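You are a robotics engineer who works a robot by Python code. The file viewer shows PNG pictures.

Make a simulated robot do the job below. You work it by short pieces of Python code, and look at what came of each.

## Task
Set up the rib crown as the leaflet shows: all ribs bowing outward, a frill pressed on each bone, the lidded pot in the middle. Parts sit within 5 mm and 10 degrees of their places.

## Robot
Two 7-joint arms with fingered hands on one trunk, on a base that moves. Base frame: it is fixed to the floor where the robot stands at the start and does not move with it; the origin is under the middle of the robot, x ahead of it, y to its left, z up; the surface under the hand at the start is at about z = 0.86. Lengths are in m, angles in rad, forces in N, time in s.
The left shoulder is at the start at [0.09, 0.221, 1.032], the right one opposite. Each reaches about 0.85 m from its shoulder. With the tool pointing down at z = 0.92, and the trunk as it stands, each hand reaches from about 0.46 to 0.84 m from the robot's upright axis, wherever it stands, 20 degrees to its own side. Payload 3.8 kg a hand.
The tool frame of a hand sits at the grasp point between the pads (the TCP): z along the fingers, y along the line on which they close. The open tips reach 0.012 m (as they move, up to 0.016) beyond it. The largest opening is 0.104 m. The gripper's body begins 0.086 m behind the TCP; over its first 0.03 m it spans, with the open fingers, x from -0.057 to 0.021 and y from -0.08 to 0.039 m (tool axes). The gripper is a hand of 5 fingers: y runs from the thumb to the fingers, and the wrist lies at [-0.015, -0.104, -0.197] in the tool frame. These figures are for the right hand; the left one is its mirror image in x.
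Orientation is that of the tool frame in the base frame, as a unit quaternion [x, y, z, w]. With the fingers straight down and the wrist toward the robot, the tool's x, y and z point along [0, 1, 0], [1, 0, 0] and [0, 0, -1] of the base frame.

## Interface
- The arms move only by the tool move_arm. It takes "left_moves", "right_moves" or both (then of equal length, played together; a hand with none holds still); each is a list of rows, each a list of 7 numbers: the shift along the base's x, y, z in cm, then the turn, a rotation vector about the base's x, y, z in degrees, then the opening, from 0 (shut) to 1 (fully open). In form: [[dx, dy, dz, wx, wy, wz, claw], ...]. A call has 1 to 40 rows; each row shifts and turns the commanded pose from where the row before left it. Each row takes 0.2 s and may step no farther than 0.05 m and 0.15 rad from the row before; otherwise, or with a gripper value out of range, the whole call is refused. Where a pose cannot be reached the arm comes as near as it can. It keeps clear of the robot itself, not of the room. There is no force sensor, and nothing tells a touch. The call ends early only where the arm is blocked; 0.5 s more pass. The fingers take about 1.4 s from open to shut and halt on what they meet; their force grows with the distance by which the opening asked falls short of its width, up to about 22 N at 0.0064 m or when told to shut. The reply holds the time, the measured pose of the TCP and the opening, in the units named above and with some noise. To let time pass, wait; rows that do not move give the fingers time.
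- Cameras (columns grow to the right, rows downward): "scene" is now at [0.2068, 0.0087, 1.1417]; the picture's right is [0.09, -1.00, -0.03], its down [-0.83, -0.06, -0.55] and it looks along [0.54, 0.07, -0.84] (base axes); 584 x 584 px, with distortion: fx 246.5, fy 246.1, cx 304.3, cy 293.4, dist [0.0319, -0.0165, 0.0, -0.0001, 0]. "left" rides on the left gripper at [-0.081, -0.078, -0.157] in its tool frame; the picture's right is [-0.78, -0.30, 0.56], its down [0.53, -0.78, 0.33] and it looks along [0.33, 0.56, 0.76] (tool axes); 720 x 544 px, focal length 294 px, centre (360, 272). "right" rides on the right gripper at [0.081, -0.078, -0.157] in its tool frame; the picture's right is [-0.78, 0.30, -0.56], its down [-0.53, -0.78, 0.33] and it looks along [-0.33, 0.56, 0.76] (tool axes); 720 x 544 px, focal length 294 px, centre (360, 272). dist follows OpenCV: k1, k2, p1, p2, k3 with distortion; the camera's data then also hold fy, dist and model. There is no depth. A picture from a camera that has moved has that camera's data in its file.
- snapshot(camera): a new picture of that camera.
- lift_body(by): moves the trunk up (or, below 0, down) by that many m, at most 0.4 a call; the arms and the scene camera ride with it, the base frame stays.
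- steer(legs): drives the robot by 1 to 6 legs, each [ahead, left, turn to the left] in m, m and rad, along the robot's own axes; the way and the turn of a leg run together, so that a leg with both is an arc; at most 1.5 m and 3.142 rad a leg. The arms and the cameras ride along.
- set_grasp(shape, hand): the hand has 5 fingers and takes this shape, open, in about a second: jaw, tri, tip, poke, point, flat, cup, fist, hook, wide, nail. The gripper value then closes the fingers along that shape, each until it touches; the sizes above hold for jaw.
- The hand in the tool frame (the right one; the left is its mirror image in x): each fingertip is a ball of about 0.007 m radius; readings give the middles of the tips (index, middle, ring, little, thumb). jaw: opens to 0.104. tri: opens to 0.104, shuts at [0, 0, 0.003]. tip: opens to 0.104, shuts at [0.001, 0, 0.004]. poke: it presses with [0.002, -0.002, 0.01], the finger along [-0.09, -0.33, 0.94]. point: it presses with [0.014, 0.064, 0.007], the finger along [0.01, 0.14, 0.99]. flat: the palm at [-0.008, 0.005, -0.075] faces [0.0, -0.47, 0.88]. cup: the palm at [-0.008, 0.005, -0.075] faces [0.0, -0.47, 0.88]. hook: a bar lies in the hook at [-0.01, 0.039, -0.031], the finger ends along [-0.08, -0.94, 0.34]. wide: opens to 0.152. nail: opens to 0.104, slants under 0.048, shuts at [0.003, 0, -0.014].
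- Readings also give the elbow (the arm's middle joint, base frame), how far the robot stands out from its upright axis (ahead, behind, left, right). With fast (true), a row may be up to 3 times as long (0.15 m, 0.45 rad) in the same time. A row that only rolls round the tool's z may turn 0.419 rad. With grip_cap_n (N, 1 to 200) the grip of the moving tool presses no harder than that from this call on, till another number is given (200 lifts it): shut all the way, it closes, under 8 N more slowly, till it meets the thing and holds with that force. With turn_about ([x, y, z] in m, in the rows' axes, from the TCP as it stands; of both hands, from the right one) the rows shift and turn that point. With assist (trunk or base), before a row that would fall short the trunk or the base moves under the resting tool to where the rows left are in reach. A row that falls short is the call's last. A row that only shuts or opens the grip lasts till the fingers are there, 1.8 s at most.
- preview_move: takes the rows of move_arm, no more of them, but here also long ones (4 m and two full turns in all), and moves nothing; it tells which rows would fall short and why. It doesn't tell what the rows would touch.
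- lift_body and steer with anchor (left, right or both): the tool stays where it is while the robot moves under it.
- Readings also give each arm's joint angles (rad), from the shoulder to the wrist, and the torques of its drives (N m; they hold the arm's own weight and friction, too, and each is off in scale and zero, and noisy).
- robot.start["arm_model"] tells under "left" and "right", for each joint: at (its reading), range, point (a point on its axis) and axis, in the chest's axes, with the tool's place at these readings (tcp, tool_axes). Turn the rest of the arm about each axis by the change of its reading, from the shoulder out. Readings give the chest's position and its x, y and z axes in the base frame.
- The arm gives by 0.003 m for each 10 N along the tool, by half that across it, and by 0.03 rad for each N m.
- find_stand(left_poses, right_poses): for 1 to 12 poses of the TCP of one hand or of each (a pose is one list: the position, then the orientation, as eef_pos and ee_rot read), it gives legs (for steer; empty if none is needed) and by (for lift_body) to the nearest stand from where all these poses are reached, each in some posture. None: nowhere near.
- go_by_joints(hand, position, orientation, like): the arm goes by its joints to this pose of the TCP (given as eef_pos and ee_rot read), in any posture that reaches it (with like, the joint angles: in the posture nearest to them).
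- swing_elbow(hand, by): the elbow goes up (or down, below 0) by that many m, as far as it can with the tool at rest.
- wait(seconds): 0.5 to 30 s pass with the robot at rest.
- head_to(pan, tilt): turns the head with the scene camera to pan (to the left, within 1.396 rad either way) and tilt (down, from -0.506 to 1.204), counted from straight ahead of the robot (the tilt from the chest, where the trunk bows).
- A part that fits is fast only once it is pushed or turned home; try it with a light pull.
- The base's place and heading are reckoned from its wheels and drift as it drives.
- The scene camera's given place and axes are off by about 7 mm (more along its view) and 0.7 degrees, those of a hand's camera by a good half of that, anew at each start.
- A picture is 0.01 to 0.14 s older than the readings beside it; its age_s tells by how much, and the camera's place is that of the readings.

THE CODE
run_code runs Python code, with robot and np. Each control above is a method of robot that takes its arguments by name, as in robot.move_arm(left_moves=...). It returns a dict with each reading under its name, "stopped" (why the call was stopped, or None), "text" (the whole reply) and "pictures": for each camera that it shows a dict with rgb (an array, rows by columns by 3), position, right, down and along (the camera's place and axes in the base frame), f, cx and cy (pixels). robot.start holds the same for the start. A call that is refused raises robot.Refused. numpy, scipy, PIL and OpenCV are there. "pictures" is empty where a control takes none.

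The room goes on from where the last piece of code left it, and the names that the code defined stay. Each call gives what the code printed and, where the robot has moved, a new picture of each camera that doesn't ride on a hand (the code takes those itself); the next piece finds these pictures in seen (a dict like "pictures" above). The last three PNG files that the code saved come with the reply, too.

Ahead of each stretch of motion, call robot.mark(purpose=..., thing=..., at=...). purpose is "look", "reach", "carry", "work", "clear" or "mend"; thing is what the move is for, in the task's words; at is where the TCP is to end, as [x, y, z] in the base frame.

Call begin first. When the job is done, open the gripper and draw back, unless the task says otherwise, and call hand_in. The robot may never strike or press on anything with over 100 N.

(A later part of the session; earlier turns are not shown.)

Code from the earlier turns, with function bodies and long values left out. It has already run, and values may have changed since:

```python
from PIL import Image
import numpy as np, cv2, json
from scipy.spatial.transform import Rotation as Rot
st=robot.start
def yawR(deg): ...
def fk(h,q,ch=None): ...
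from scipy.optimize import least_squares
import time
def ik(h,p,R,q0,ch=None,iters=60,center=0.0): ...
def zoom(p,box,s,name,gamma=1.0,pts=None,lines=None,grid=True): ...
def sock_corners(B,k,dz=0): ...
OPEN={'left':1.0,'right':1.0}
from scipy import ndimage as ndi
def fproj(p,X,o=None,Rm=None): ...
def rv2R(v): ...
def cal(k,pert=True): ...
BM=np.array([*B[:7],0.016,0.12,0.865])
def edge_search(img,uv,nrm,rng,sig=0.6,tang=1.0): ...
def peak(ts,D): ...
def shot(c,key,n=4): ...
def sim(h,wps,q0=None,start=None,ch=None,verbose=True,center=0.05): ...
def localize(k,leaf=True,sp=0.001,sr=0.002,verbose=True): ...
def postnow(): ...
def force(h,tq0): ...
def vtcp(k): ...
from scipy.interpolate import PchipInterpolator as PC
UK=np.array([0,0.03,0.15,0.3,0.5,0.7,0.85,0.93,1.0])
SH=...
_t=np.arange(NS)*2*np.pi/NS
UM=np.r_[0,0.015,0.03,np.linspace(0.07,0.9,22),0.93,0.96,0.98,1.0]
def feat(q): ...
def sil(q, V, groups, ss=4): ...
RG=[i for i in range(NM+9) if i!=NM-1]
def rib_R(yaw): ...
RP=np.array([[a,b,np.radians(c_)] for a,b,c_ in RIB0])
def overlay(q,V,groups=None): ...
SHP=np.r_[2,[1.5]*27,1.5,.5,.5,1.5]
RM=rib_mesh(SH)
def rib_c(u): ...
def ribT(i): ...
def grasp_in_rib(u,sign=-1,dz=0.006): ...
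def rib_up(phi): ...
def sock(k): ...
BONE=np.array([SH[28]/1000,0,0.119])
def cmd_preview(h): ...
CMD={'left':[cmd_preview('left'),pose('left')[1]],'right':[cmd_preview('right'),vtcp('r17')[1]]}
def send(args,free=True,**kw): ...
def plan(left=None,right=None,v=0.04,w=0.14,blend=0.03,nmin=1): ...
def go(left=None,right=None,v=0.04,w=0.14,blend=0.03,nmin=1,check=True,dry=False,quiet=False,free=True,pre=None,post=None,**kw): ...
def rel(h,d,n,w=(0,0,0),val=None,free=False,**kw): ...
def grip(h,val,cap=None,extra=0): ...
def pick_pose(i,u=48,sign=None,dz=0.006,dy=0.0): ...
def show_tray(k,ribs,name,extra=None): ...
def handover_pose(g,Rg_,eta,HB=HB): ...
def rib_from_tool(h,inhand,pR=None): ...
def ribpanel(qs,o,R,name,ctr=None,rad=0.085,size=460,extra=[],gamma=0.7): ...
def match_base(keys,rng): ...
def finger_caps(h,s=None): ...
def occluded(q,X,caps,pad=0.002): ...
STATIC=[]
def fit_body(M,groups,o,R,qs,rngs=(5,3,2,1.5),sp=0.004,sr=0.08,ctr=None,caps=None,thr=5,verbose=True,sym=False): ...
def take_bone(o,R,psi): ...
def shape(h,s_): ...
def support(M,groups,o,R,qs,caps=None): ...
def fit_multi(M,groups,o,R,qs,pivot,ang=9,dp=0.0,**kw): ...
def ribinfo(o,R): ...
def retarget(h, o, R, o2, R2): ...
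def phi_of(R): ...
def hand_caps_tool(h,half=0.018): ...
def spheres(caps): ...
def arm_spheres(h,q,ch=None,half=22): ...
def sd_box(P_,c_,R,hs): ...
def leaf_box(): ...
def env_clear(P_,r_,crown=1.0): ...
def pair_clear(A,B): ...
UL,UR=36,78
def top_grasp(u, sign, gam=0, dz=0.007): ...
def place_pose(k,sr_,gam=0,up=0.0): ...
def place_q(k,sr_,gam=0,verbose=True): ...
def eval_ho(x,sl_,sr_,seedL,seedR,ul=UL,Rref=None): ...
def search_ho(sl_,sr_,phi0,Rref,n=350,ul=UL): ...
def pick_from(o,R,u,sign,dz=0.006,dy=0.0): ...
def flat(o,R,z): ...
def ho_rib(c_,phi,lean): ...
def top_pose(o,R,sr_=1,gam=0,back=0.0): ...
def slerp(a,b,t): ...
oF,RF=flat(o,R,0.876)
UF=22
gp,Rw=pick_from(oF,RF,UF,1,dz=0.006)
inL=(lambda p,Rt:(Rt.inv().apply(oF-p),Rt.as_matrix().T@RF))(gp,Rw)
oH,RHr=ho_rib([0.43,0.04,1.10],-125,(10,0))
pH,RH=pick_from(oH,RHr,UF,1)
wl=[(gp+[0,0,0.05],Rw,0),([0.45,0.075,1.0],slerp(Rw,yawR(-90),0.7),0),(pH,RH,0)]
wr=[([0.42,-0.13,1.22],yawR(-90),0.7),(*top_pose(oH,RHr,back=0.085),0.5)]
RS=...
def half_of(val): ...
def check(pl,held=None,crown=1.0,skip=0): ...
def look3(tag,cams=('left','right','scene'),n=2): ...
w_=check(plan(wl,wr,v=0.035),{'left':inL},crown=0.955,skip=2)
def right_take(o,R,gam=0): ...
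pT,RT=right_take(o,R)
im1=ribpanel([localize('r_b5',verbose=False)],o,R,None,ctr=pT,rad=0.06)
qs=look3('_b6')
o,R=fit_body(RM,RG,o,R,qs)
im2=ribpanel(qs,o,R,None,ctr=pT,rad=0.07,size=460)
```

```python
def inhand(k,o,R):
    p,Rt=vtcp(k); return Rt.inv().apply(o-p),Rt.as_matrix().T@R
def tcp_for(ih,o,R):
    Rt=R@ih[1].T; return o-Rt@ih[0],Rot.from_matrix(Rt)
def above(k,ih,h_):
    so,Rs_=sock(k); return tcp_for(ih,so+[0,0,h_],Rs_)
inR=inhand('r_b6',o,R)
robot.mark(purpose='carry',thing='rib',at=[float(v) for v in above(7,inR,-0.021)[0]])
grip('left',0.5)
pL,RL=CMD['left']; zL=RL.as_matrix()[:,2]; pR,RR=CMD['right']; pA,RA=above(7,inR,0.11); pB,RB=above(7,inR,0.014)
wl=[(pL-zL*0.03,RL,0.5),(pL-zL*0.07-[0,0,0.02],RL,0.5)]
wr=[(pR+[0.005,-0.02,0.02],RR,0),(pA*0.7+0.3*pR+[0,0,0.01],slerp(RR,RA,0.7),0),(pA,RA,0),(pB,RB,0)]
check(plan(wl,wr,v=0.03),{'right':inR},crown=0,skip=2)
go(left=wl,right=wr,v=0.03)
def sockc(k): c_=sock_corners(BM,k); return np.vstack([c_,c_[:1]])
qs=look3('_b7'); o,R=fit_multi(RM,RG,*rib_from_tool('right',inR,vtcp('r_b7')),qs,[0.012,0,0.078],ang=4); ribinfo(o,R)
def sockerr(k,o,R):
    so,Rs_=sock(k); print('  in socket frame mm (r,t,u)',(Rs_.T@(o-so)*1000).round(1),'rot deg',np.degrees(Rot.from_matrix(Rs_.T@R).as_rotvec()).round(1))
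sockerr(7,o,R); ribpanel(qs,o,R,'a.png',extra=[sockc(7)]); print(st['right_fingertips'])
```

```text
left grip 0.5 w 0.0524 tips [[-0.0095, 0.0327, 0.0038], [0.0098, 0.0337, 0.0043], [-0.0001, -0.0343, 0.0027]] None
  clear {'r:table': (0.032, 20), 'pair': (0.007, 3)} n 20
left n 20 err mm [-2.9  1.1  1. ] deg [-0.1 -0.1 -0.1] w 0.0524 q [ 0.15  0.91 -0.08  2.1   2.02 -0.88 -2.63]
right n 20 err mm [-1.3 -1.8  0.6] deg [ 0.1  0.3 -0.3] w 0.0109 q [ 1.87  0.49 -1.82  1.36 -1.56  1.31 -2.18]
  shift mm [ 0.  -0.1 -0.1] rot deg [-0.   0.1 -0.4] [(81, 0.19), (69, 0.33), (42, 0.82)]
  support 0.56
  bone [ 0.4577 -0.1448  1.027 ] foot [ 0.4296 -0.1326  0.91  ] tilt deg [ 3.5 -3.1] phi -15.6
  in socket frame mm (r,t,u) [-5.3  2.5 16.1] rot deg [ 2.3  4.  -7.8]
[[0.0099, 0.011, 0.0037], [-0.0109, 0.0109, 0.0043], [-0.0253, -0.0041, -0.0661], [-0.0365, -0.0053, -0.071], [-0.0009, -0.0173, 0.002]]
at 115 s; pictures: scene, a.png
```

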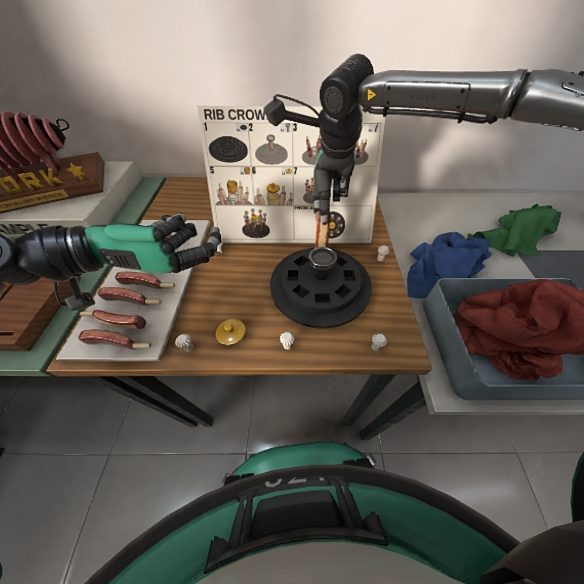

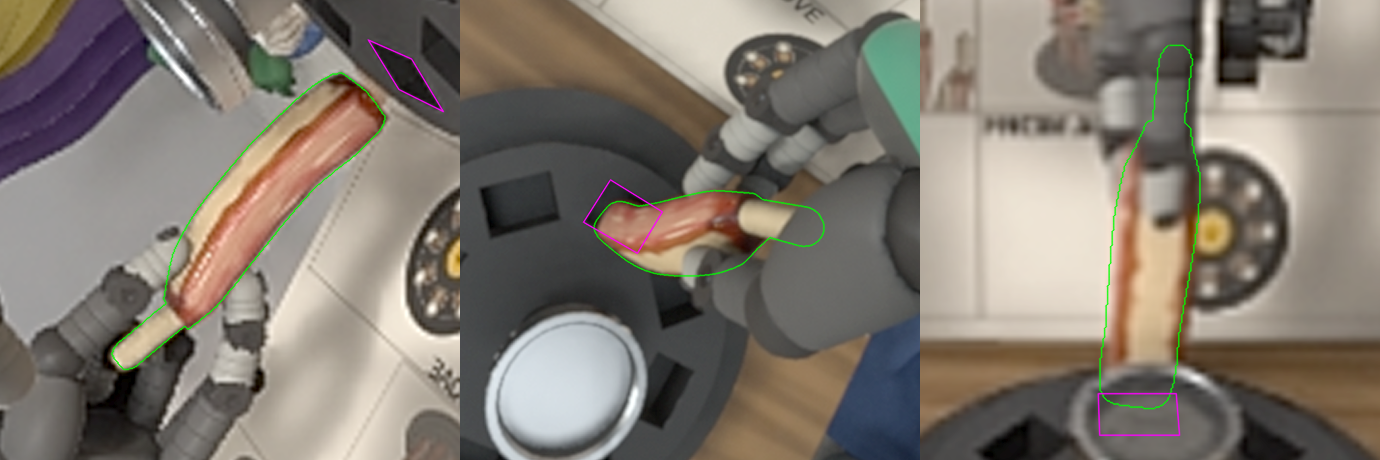

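```python
STATIC[:]=[(np.array([*BM[:2],0.89]),np.array([*BM[:2],0.94]),0.015)]+[(np.array([BM[0]+0.02*np.cos(t),BM[1]+0.02*np.sin(t),0.946]),)*2+(0.011,) for t in np.arange(10)*np.pi/5]
def serr(k,o,R):
    so,Rs_=sock(k); return Rs_.T@(o-so)*1000,np.degrees(Rot.from_matrix(Rs_.T@R).as_rotvec())
def align(k,o,R,h_,v=0.005):
    so,Rs_=sock(k); p,Rn=retarget('right',o,R,so+[0,0,h_],Rs_); go(right=[(p,Rn,0)],v=v,w=0.05,nmin=2,check=False,quiet=True,free=False); return so+[0,0,h_],Rs_
o,R=align(7,o,R,0.004)
qs=look3('_b8',n=1); o,R=fit_body(RM,RG,o,R,qs,rngs=(3,2,1.5)); sockerr(7,o,R); im1=ribpanel(qs,o,R,None,extra=[sockc(7)],ctr=sock(7)[0]+[0,0,0.02],rad=0.05)
e,a=serr(7,o,R)
if abs(e[:2]).max()<1.8 and abs(a).max()<3.5:
    tq0=np.array(st['right_joint torques'])
    o,R=align(7,o,R,-0.010,v=0.004); print('force',force('right',tq0).round(1))
    qs=look3('_b9',n=1); o,R=fit_body(RM,RG,o,R,qs,rngs=(3,2,1.5),caps=None); sockerr(7,o,R)
    im1=np.vstack([im1,ribpanel(qs,o,R,None,extra=[sockc(7)])])
Image.fromarray(im1).save('a.png'); print(st['right_fingertips'],st['t'])
```

```text
shift mm [-0.3  0.1  1.6] rot deg [ 3.3  0.6 -1.2] [(85, 0.29), (67, 0.48), (34, 0.44)]
  in socket frame mm (r,t,u) [-1.4  4.   5.9] rot deg [ 3.2  1.  -1.2]
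[[0.009, 0.0101, 0.0043], [-0.0091, 0.0107, 0.0036], [-0.0253, -0.0041, -0.0661], [-0.0365, -0.0053, -0.071], [-0.0011, -0.0175, 0.0032]] 115.9
at 116 s; pictures: scene, a.png
```

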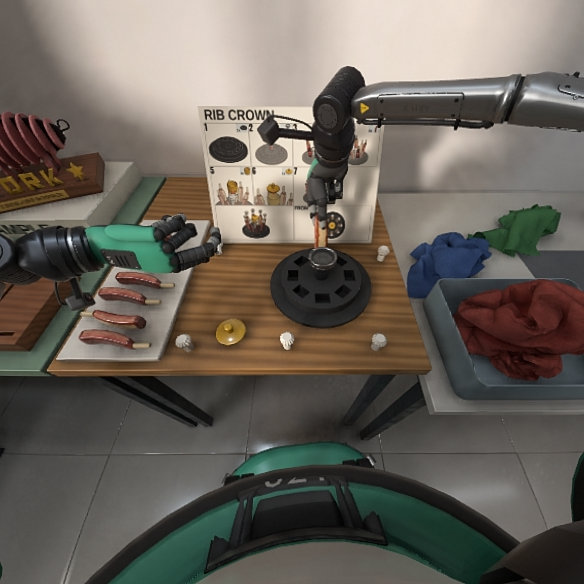

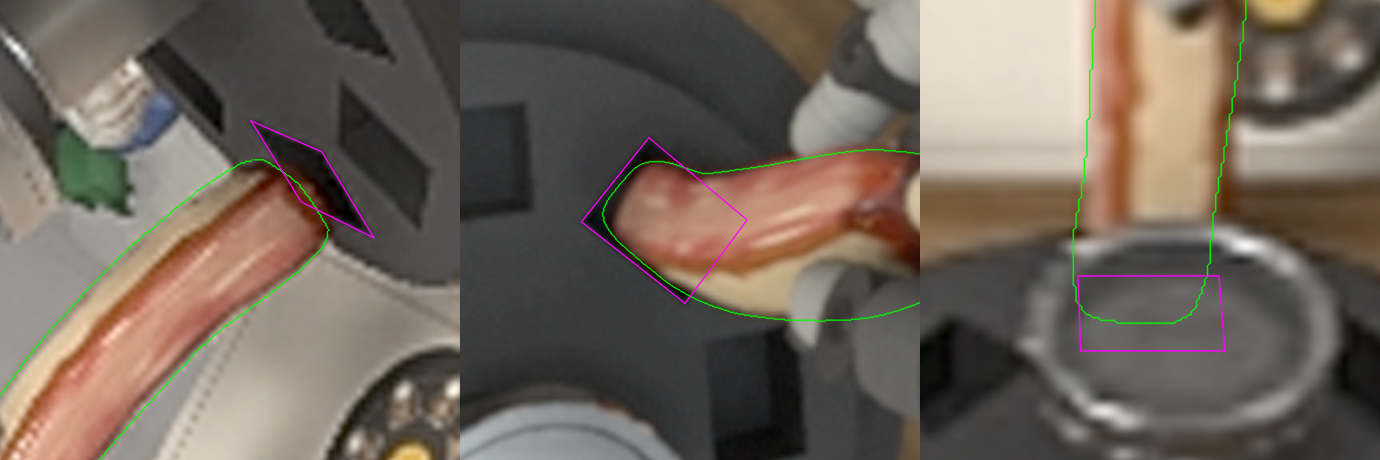

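```python
def cbins(q):
    p=q.setdefault('_f',{})
    if 'b' not in p:
        a=np.log(q['rgb'].astype(np.float32)+12); L=(a.mean(2)-2.5)/3.1*15; c1=((a[...,0]-a[...,1])+0.2)/1.4*39; c2=((a[...,1]-a[...,2])+0.2)/1.2*39
        p['b']=(np.clip(L,0,15).astype(int),np.clip(c1,0,39).astype(int),np.clip(c2,0,39).astype(int))
    return p['b']
def fgprob(q,conts,caps,zmax):
    h_,w_=q['rgb'].shape[:2]; m=np.zeros((h_,w_),np.uint8); cv2.fillPoly(m,[np.round(c_*16).astype(np.int32) for c_ in conts],1,8,4)
    oc=np.zeros_like(m)
    for a,b,r_ in caps:
        za,zb=(a-q['position'])@q['along'],(b-q['position'])@q['along']
        if min(za,zb)<0.02 or min(za,zb)-r_>zmax: continue
        u=np.clip(fproj(q,np.array([a,b])),-2000,2000); cv2.line(oc,tuple(int(v) for v in u[0]),tuple(int(v) for v in u[1]),1,max(1,min(400,int(2*r_*q['f']/min(za,zb)))))
    din=cv2.distanceTransform(m,cv2.DIST_L2,3); dout=cv2.distanceTransform(1-m,cv2.DIST_L2,3); b=cbins(q)
    fg=(din>1.5)&(oc==0); bg=(dout>3)&(dout<14); Hs=[]
    for mk in (fg,bg):
        Hh=np.zeros((16,40,40)); np.add.at(Hh,(b[0][mk],b[1][mk],b[2][mk]),1); Hs.append(ndi.gaussian_filter(Hh,(1.0,0.9,0.9))/max(mk.sum(),1))
    Pm=(Hs[0]+1e-6)/(Hs[0]+Hs[1]+2e-6); return Pm[b].astype(np.float32)
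def smart_edges(q,Pf,uv,n,rng):
    F_=feat(q); D2=0
    for ch in range(F_.shape[2]):
        ts,D=edge_search(np.ascontiguousarray(F_[...,ch]),uv,n,rng,sig=0.6,tang=0.7); D2=D2+D*D
    ts,Dp=edge_search(Pf,uv,n,rng,sig=1.3,tang=0.7); wP=np.clip(-Dp*3.3,0,1)
    return peak(ts,np.minimum(np.sqrt(D2),40)**0.8*2*wP*np.exp(-0.5*(ts/(1.5*rng))**2))
def fit_body(M,groups,o,R,qs,rngs=(5,3,2,1.5),sp=0.004,sr=0.08,ctr=None,caps=None,thr=3,verbose=True,zmin=None,prior=None):
    Mf=M.reshape(-1,3); ctr=Mf.mean(0) if ctr is None else np.array(ctr); x=np.zeros(6); c0=o+R@ctr
    T=lambda x:(lambda Rn:(c0+x[:3]-Rn@ctr,Rn))(rv2R(x[3:])@R)
    sg=np.r_[np.ones(3)*sp,np.ones(3)*sr]
    for rng in rngs:
        obs=[]; oo,RR=T(x)
        for q in qs:
            V=M@RR.T+oo; h_,w_=q['rgb'].shape[:2]; dist=(c0-q['position'])@q['along']; uc=fproj(q,c0)
            if dist<0.05 or not(-40<uc[0]<w_+40 and -40<uc[1]<h_+40): obs.append(None); continue
            idx,uv,n,conts=sil(q,V,groups); cp=(finger_caps('left',q['st'])+finger_caps('right',q['st'])+STATIC) if caps is None else caps
            X=V.reshape(-1,3)[idx]; ok=(uv[:,0]>3)&(uv[:,1]>3)&(uv[:,0]<w_-4)&(uv[:,1]<h_-4)&~occluded(q,X,cp)
            if zmin is not None: ok&=X[:,2]>zmin
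            idx,uv,n=idx[ok],uv[ok],n[ok]
            if len(idx)<4: obs.append(None); continue
            rg=max(1.5,rng*min(1.6,max(0.6,q['f']/dist/1100))); t,g_=smart_edges(q,fgprob(q,conts,cp,dist),uv,n,rg); gd=g_>thr; obs.append((q,idx[gd],uv[gd]+t[gd,None]*n[gd],n[gd],np.minimum(g_[gd]/12,1)))
        def F(x,parts=False):
            oo,RR=T(x); out=[((fproj(ob[0],Mf[ob[1]]@RR.T+oo)-ob[2])*ob[3]).sum(1)*(1 if parts else ob[4]) if ob else np.zeros(0) for ob in obs]
            return out if parts else np.concatenate(out+[1.0*x/sg])
        f=least_squares(F,x,x_scale=sg,loss='cauchy',f_scale=max(0.6,rng/2.5)); x=f.x
    if verbose: print('  shift mm',(x[:3]*1000).round(1),'rot deg',np.degrees(x[3:]).round(1),[(len(a),round(float(np.median(abs(a))),2) if len(a) else None) for a in F(x,True)])
    return T(x)
t0=time.time(); o1,R1=fit_body(RM,RG,o,R,qs); sockerr(7,o1,R1); print(time.time()-t0)
o2,R2=fit_body(RM,RG,o,R,qs[1:]); sockerr(7,o2,R2)
ribpanel(qs,o1,R1,'a.png',extra=[sockc(7)],ctr=sock(7)[0]+[0,0,0.04],rad=0.07)
q7=[cal(c_+'_b7') for c_ in 'lrs']; o3,R3=fit_body(RM,RG,*rib_from_tool('right',inR,vtcp('r_b7')),q7,rngs=(8,5,3,2,1.5)); sockerr(7,o3,R3)
```

```text
shift mm [-0.6  1.8 -0.8] rot deg [-2.1 -1.3  3.2] [(91, 0.24), (67, 0.53), (33, 0.53)]
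  in socket frame mm (r,t,u) [-0.6  2.8  4.7] rot deg [ 1.2 -0.5  2. ]
0.6488573551177979
  shift mm [ 0.1 -0.5 -6.5] rot deg [-2.2 -0.2 -4.8] [(69, 0.36), (31, 0.27)]
  in socket frame mm (r,t,u) [-0.5  1.9 -0.9] rot deg [ 1.1  0.4 -6.1]
  shift mm [-0.5 -1.   1.5] rot deg [ 2.4  3.4 -6.9] [(82, 0.18), (63, 0.36), (44, 0.68)]
  in socket frame mm (r,t,u) [-5.2  2.4 16.3] rot deg [ 2.   3.8 -7. ]
at 116 s; pictures: a.png
```

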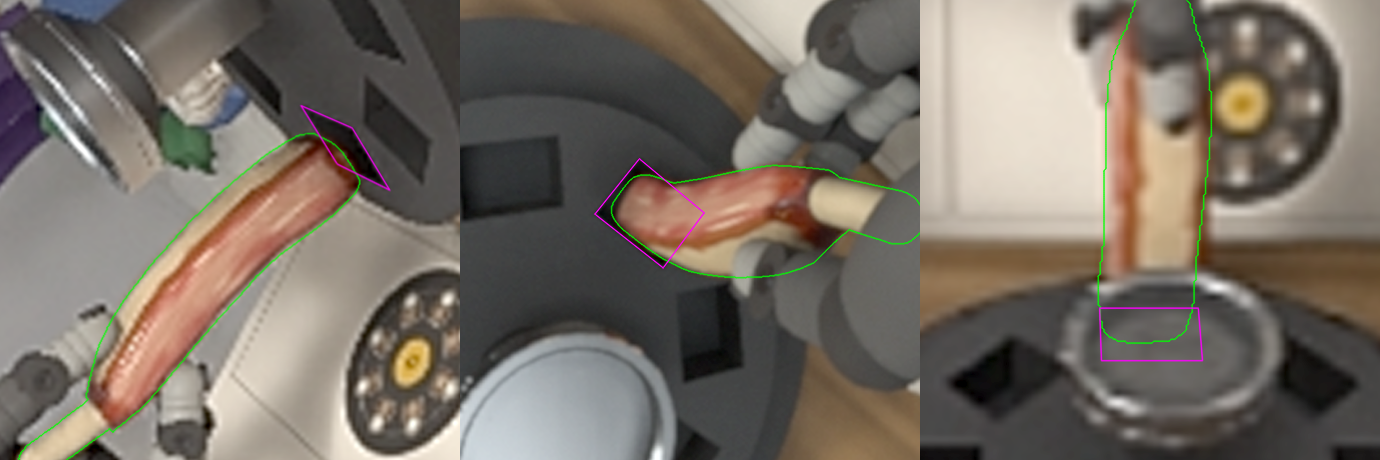

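```python
def feat(q):
    p=q.setdefault('_f',{})
    if 'f2' not in p:
        a=q['rgb'].astype(np.float32); p['f2']=np.stack([0.6*a.mean(2),1.2*(a[...,0]-a[...,1]),1.0*(a[...,1]-a[...,2])],-1)
    return p['f2']
def smart_edges(q,Pf,uv,n,rng):
    F_=feat(q); D2=0
    for ch in range(F_.shape[2]):
        ts,D=edge_search(np.ascontiguousarray(F_[...,ch]),uv,n,rng,sig=0.6,tang=0.7); D2=D2+D*D
    ts,Dp=edge_search(Pf,uv,n,rng,sig=2.0,tang=0.7); wP=np.clip(-Dp*6,0,1)
    D=np.sqrt(D2); ismax=(D>=np.roll(D,1,1))&(D>=np.roll(D,-1,1)); ismax[:,[0,-1]]=False
    sc_=np.where(ismax,np.minimum(D,30)**0.7*2.4*wP*np.exp(-0.5*(ts/(1.5*rng))**2),0); i=np.clip(sc_.argmax(1),1,len(ts)-2); r_=np.arange(len(D))
    a,b,c_=D[r_,i-1],D[r_,i],D[r_,i+1]; den=np.minimum(a-2*b+c_,-1e-9)
    return ts[i]+np.clip(0.5*(a-c_)/den,-1,1)*0.25,sc_.max(1)
o1,R1=fit_body(RM,RG,o,R,qs); sockerr(7,o1,R1)
o2,R2=fit_body(RM,RG,*[sock(7)[0]+[0,0,0.004],sock(7)[1]],qs); sockerr(7,o2,R2)
o3,R3=fit_body(RM,RG,*[sock(7)[0]+[0,0,0.004],sock(7)[1]],qs[1:],sp=0.002,sr=0.04); sockerr(7,o3,R3)
ribpanel(qs,o2,R2,'a.png',extra=[sockc(7)],ctr=sock(7)[0]+[0,0,0.04],rad=0.07)
zoom(qs[1],(250,270,400,400),8,'b.png',0.7,lines=overlay(qs[1],RM@R2.T+o2)+[(fproj(qs[1],sockc(7)),(255,0,255))])
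```

```text
shift mm [-1.2  2.3 -1. ] rot deg [-3.9 -2.7  7.6] [(90, 0.29), (75, 0.33), (30, 0.67)]
  in socket frame mm (r,t,u) [0.6 0.7 4.2] rot deg [-0.4 -2.1  6.4]
  shift mm [-1.7  2.9  0.5] rot deg [-1.2 -2.2  7. ] [(94, 0.34), (71, 0.33), (34, 0.73)]
  in socket frame mm (r,t,u) [0.7 0.6 4.2] rot deg [-0.8 -2.3  7. ]
  shift mm [-1.4  1.1 -4.4] rot deg [-1.  -1.8  6.8] [(72, 0.24), (24, 0.34)]
  in socket frame mm (r,t,u) [ 0.7 -1.  -0.7] rot deg [-0.7 -1.9  6.8]
at 116 s; pictures: a.png, b.png
```

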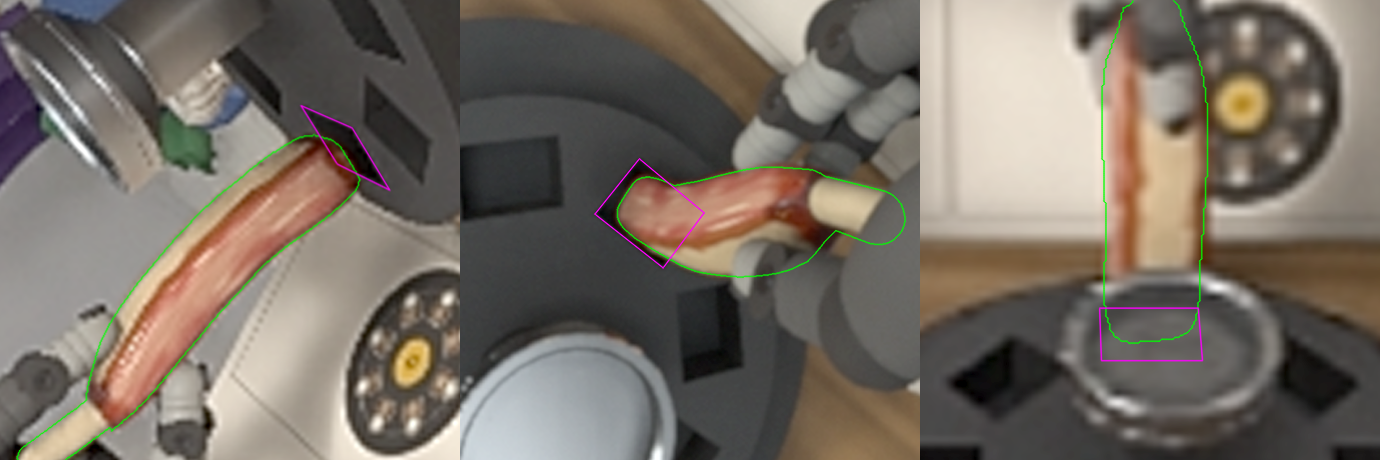

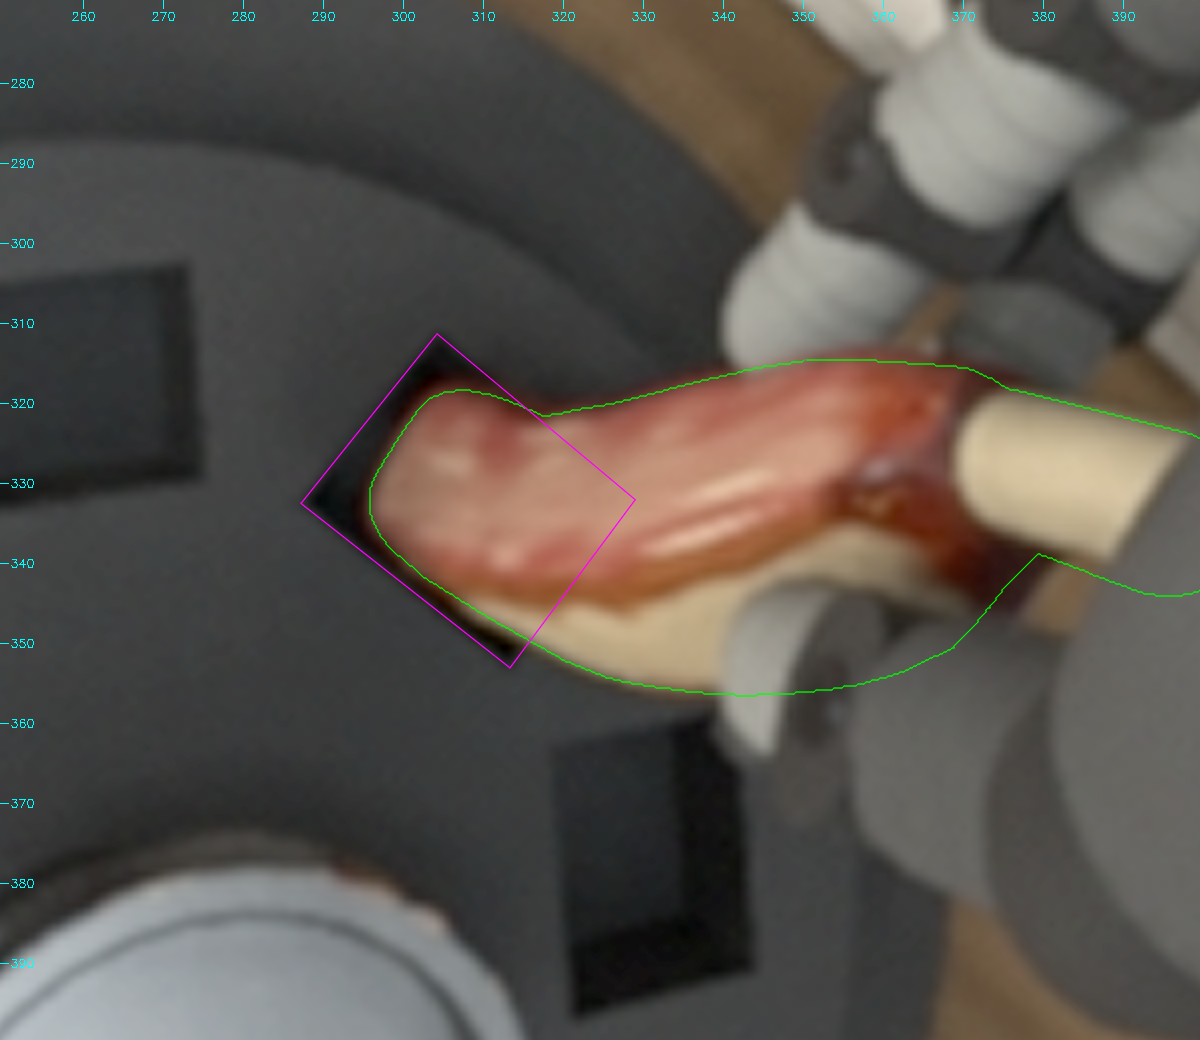

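```python
def rib_mesh(sh):
    L=sh[0]; ri,ro,w_=[PC(UK,sh[1+9*i:10+9*i])(UM) for i in range(3)]
    ei,eo=(sh[32],sh[33]) if len(sh)>32 else (0.5,0.5); ex=np.where(np.cos(_t)<0,ei,eo)
    se=np.c_[np.sign(np.cos(_t))*abs(np.cos(_t))**ex,np.sign(np.sin(_t))*abs(np.sin(_t))**ex]
    M=np.stack([((ri+ro)/2)[:,None]+((ro-ri)/2)[:,None]*se[:,0],w_[:,None]*se[:,1],(UM*L)[:,None]+0*se[:,0]],-1)
    b,a1,a2,Lb=sh[28:32]; ub=np.r_[np.linspace(0,Lb-4,8),Lb-2,Lb]; sc_=np.r_[np.ones(8),0.93,0.72]
    Bn=np.stack([b+a1*sc_[:,None]*np.cos(_t),a2*sc_[:,None]*np.sin(_t),(L+ub)[:,None]+0*_t],-1)
    return np.concatenate([M,Bn])/1000
SETS=[]
SETS.append([[cal(k) for k in('l23','r20','s22')],np.array([0.4224,0.0192,1.1335])-rib_up(np.radians(160))@BONE,rib_up(np.radians(160))])
SETS.append([[cal(c_+'_a2') for c_ in 'lrs'],np.array([0.4431,0.0142,1.0139]),rib_up(np.radians(161))])
SETS.append([[cal(c_+'_b4') for c_ in 'lrs'],np.array([0.4364,0.0546,1.0406]),rv2R(np.radians([10.3,-2.9,0]))@rib_up(np.radians(-123.9))])
SETS.append([[cal(c_+'_b7') for c_ in 'lrs'],np.array([0.4296,-0.1326,0.91]),rv2R(np.radians([2,3,0]))@rib_up(np.radians(-10))])
SETS.append([qs,o2,R2])
for i in (2,3,4,5): SETS.append([[cal(k) for k in ('l0','l5','r4','r5b','s2','r6')],*ribT(i)])
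SETS.append([[cal(k) for k in ('l20','l5','r4','l1')],*ribT(6)])
for s_ in SETS: s_[1],s_[2]=fit_body(RM,RG,s_[1],s_[2],s_[0],rngs=(3,2),verbose=False)
SHx=np.r_[SH,0.5,0.5]; SH00=SHx.copy(); SHPx=np.r_[SHP,0.15,0.15]
for rng in (2,1.5,1.5):
    M=rib_mesh(SHx); obs=[]
    for j,(qq,oo,RR) in enumerate(SETS):
        for q in qq:
            V=M@RR.T+oo; h_,w_=q['rgb'].shape[:2]; c0=V.reshape(-1,3).mean(0); uc=fproj(q,c0)
            if not(-40<uc[0]<w_+40 and -40<uc[1]<h_+40): continue
            idx,uv,n,conts=sil(q,V,RG); cp=finger_caps('left',q['st'])+finger_caps('right',q['st'])+STATIC
            ok=(uv[:,0]>3)&(uv[:,1]>3)&(uv[:,0]<w_-4)&(uv[:,1]<h_-4)&~occluded(q,V.reshape(-1,3)[idx],cp); idx,uv,n=idx[ok],uv[ok],n[ok]
            if len(idx)<4: continue
            t,g_=smart_edges(q,fgprob(q,conts,cp,(c0-q['position'])@q['along']),uv,n,rng); gd=g_>3; obs.append((j,q,idx[gd],uv[gd]+t[gd,None]*n[gd],n[gd],np.minimum(g_[gd]/12,1)*(1 if j<5 else 0.6)))
    def F(x):
        sh=x[:34]; Mf=rib_mesh(sh).reshape(-1,3); P_=x[34:].reshape(-1,6); out=[]
        Ts=[(s_[1]+p_[:3],rv2R(p_[3:])@s_[2]) for s_,p_ in zip(SETS,P_)]
        for j,q,idx,U,n,w_ in obs: out.append(((fproj(q,Mf[idx]@Ts[j][1].T+Ts[j][0])-U)*n).sum(1)*w_)
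        return np.concatenate(out+[0.6*(sh-SH00)/SHPx,[5*(sh[1:4]+sh[10:13]).sum()],[5*(sh[28]-SH00[28])],(P_/[.004,.004,.004,.08,.08,.08]).ravel()*0.5])
    f=least_squares(F,np.r_[SHx,np.zeros(6*len(SETS))],x_scale=np.r_[SHPx,[1e-3,1e-3,1e-3,1e-2,1e-2,1e-2]*len(SETS)],loss='cauchy',f_scale=0.6,max_nfev=12)
    SHx=f.x[:34]
    for s_,p_ in zip(SETS,f.x[34:].reshape(-1,6)): s_[1],s_[2]=s_[1]+p_[:3],rv2R(p_[3:])@s_[2]
    print(np.median(abs(f.fun)))
print(SHx[0].round(1),SHx[1:10].round(1),SHx[10:19].round(1),SHx[19:28].round(1),SHx[28:].round(2),sep='\n')
RM=rib_mesh(SHx)
for j in (3,4): sockerr(7,*SETS[j][1:])
for j in (5,6,7,8,9): print(SETS[j][1].round(4),np.degrees(Rot.from_matrix(rib_R(RP[j-3,2]).T@SETS[j][2]).as_rotvec()).round(1))
gr,Rt=top_grasp(UR,1)
for k,j in (('r_b7',3),('r_b8',4)):
    ih=inhand(k,*SETS[j][1:]); print('grip point in tool',((ih[0]+ih[1]@gr)*1000).round(1),'rot vs nominal (tool axes)',np.degrees(Rot.from_matrix(ih[1]@Rt).as_rotvec()).round(1))
ribpanel(qs,*SETS[4][1:],'a.png',extra=[sockc(7)],ctr=sock(7)[0]+[0,0,0.04],rad=0.07)
```

```text
0.17224083678427138
0.15900774760975167
0.15913533647688788
99.8
[ -8.2  -9.4 -10.4  -9.9  -6.4  -0.7   5.6  10.4  16.1]
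[ 8.2  9.4 10.4 10.5 13.7 19.  23.4 25.8 26.8]
[10.8 13.3 14.  13.5 14.  14.2 13.8 10.7  7.4]
[21.74  4.71  5.03 28.93  0.44  0.44]
  in socket frame mm (r,t,u) [-4.   0.5 15.2] rot deg [ 2.2  2.8 -2. ]
  in socket frame mm (r,t,u) [0.8 0.4 4.2] rot deg [ 0.3 -1.6  7.9]
[0.3895 0.3454 0.8868] [-0.4 -0.   0.8]
[0.4317 0.3243 0.8855] [ 0.1 -0.  -1.4]
[0.4865 0.3289 0.8849] [-0.2 -0.  -0.8]
[0.529  0.3135 0.8845] [-0.1 -0.2  1.2]
[0.5836 0.3234 0.8855] [-0.2 -0.4  0.4]
grip point in tool [-1.7 -2.8  0.4] rot vs nominal (tool axes) [0.5 2.7 2.4]
grip point in tool [-0.7 -3.5  0.5] rot vs nominal (tool axes) [-0.2  2.6  0.3]
at 116 s; pictures: a.png
```

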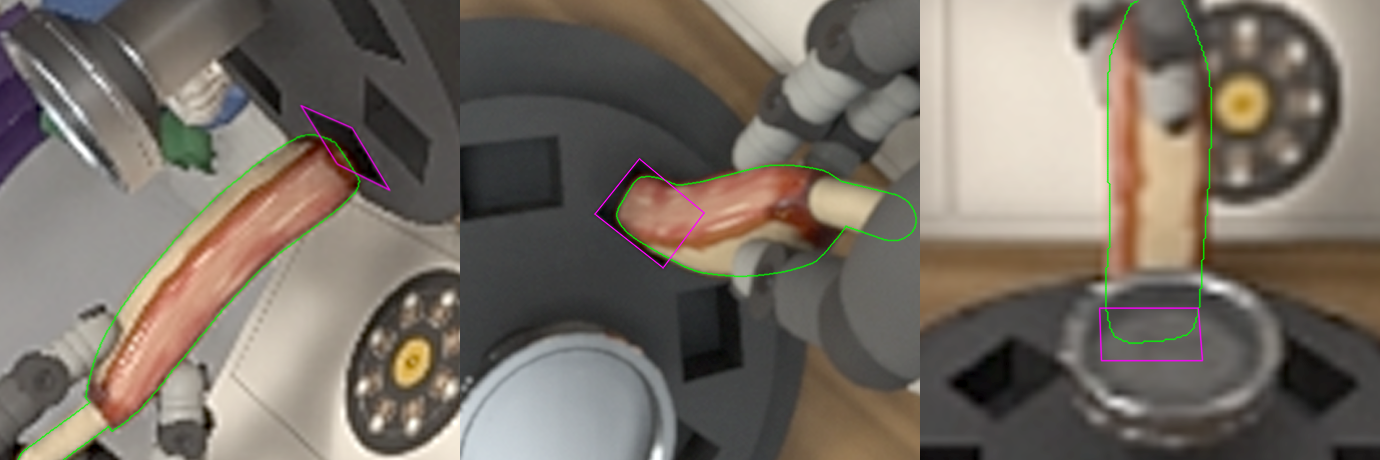

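```python
SH=SHx.copy(); o,R=SETS[4][1:]; R=rv2R([0,0,np.radians(-1)])@R
robot.mark(purpose='work',thing='rib',at=[float(v) for v in place_pose(7,1)[0]])
def insert_path(k,o,R,hs,v=0.004):
    so,Rs_=sock(k); wp=[(*retarget('right',o,R,so+[0,0,h_],Rs_),0) for h_ in hs]
    go(right=wp,v=v,w=0.05,nmin=2,blend=0.002,check=False,quiet=True,free=False); return so+[0,0,hs[-1]],Rs_
tq0=np.array(st['right_joint torques'])
o,R=insert_path(7,o,R,[0.003,-0.010]); print('force',force('right',tq0).round(1))
qs=look3('_b9',n=1); o,R=fit_body(RM,RG,o,R,qs,rngs=(3,2,1.5),zmin=BM[2]+0.002); sockerr(7,o,R); ribpanel(qs,o,R,'a.png',extra=[sockc(7)]); print(st['right_fingertips'])
```

```text
force [-0.5 -0.1  0. ]
  shift mm [-0.3  0.2 -0.8] rot deg [-0.3  0.1 -0.1] [(72, 0.25), (51, 0.23), (24, 0.28)]
  in socket frame mm (r,t,u) [ -0.3  -0.3 -10.8] rot deg [-0.4  0.  -0.1]
[[0.009, 0.0101, 0.0043], [-0.0091, 0.0107, 0.0036], [-0.0253, -0.0041, -0.0661], [-0.0365, -0.0053, -0.071], [-0.0011, -0.0173, 0.0017]]
at 118 s; pictures: scene, a.png
```

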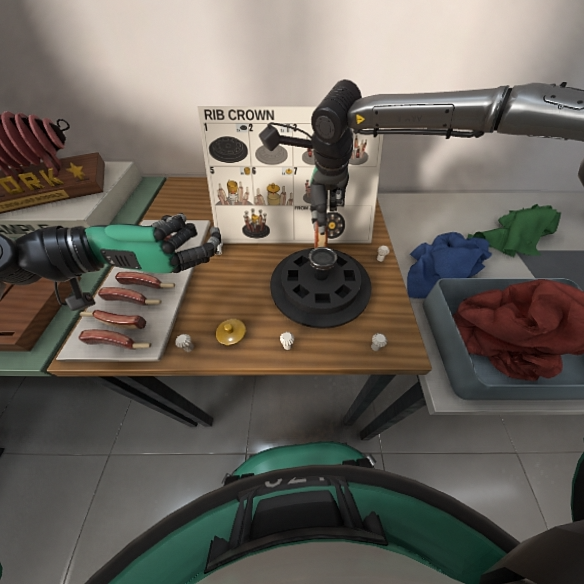

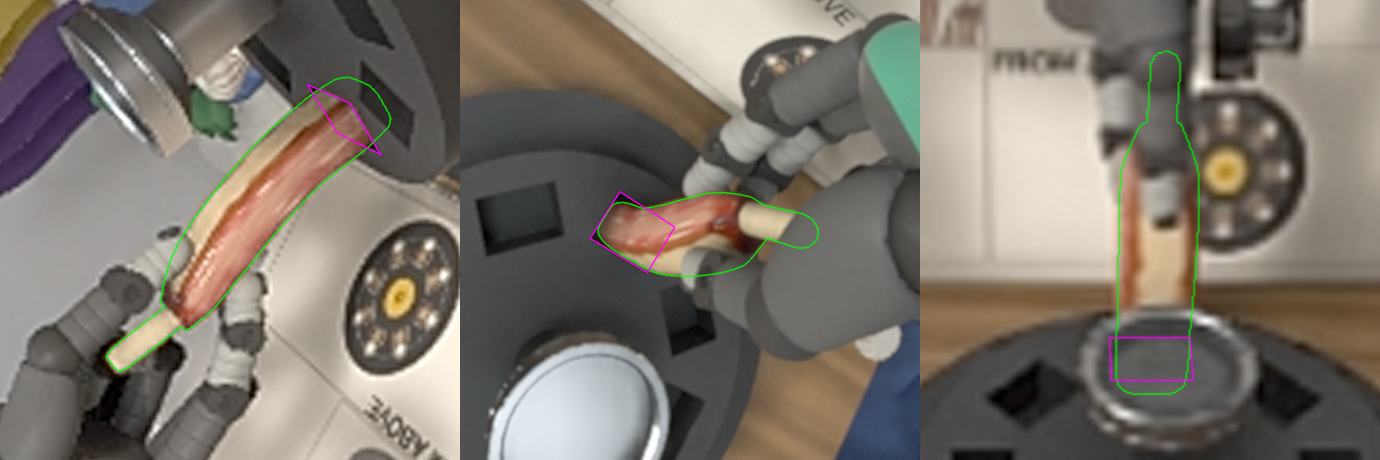

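```python
rel('right',[0,0,-0.016],5); print('force',force('right',tq0).round(1))
qs=look3('_b10',n=1); o,R=fit_body(RM,RG,o+[0,0,-0.011],R,qs,rngs=(4,2,1.5),zmin=BM[2]+0.002); sockerr(7,o,R); ribpanel(qs,o,R,'a.png',extra=[sockc(7)]); print(st['right_fingertips'],vtcp('r_b10')[0],CMD['right'][0])
```

```text
right moved mm [  1.3  -0.6 -14.3] deg [-0.2  0.   0. ] w 0.0101 None
force [-0.1 -0.4  4. ]
  shift mm [ 0.4  0.4 -1.9] rot deg [0.5 0.5 0.1] [(70, 0.26), (43, 0.21), (23, 0.25)]
  in socket frame mm (r,t,u) [ -0.7   0.6 -23.6] rot deg [ 0.   0.6 -0. ]
[[0.009, 0.0101, 0.0043], [-0.0086, 0.0098, 0.0038], [-0.0253, -0.0041, -0.0661], [-0.0365, -0.0053, -0.071], [-0.0003, -0.0175, 0.0017]] [ 0.45226705 -0.13721401  0.95357684] [ 0.45297196 -0.13847144  0.95086032]
at 119 s; pictures: scene, a.png
```

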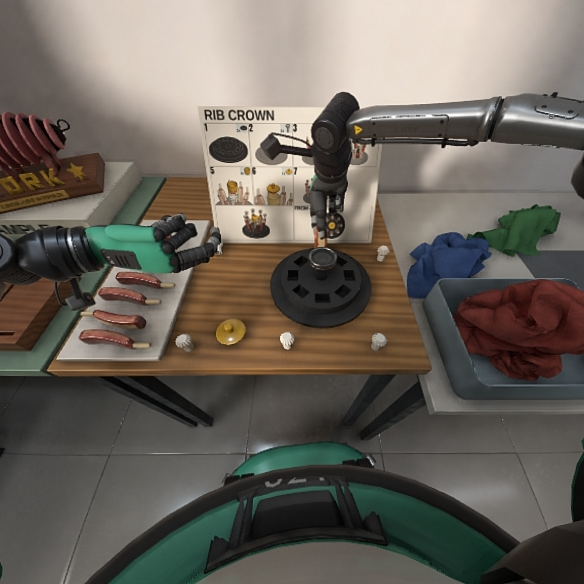

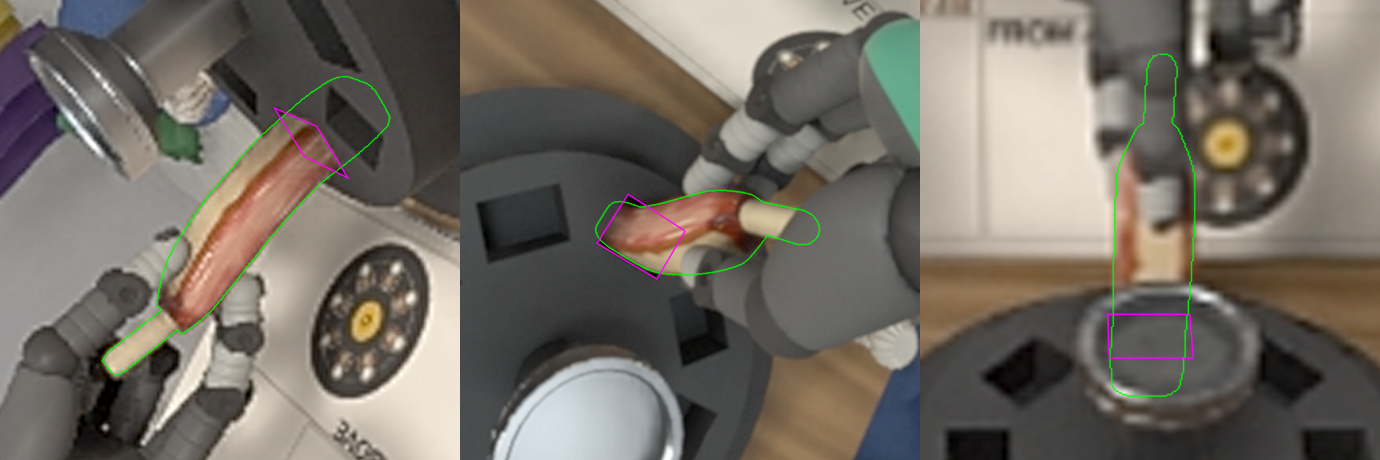

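```python
rel('right',[0,0,-0.005],2); print('force',force('right',tq0).round(1))
qs=look3('_b11',n=1); o,R=fit_body(RM,RG,o,R,qs,rngs=(3,2,1.5),zmin=BM[2]+0.002); sockerr(7,o,R); im1=ribpanel(qs,o,R,None,extra=[sockc(7)]); print(st['right_fingertips'])
rel('right',[0,0,0.0115],3); print('force',force('right',tq0).round(1))
qs=look3('_b12',n=1); o,R=fit_body(RM,RG,o,R,qs,rngs=(4,2,1.5),zmin=BM[2]+0.002); sockerr(7,o,R); Image.fromarray(np.vstack([im1,ribpanel(qs,o,R,None,extra=[sockc(7)])])).save('a.png')
```

```text
right moved mm [ 0.6 -0.5 -0.2] deg [ 0.2 -0.3  0. ] w 0.0101 None
force [-0.1 -0.9 11.3]
  shift mm [ 0.3  0.1 -0.1] rot deg [-0.2  0.2 -0.1] [(62, 0.24), (40, 0.36), (20, 0.21)]
  in socket frame mm (r,t,u) [ -0.7   0.6 -23.7] rot deg [-0.2  0.8 -0.1]
[[0.009, 0.0101, 0.0043], [-0.0086, 0.0098, 0.0038], [-0.0253, -0.0041, -0.0661], [-0.0365, -0.0053, -0.071], [-0.0001, -0.0176, 0.0031]]
right moved mm [0.1 0.7 4.2] deg [-0.2  0.3 -0.1] w 0.0098 None
force [ 0.1  0.3 -0.9]
  shift mm [-0.3 -0.   3.1] rot deg [-1.2 -0.5 -2. ] [(64, 0.2), (39, 0.29), (23, 0.24)]
  in socket frame mm (r,t,u) [ -0.2  -0.4 -20.7] rot deg [-1.3  0.2 -2.1]
at 121 s; pictures: scene, a.png
```

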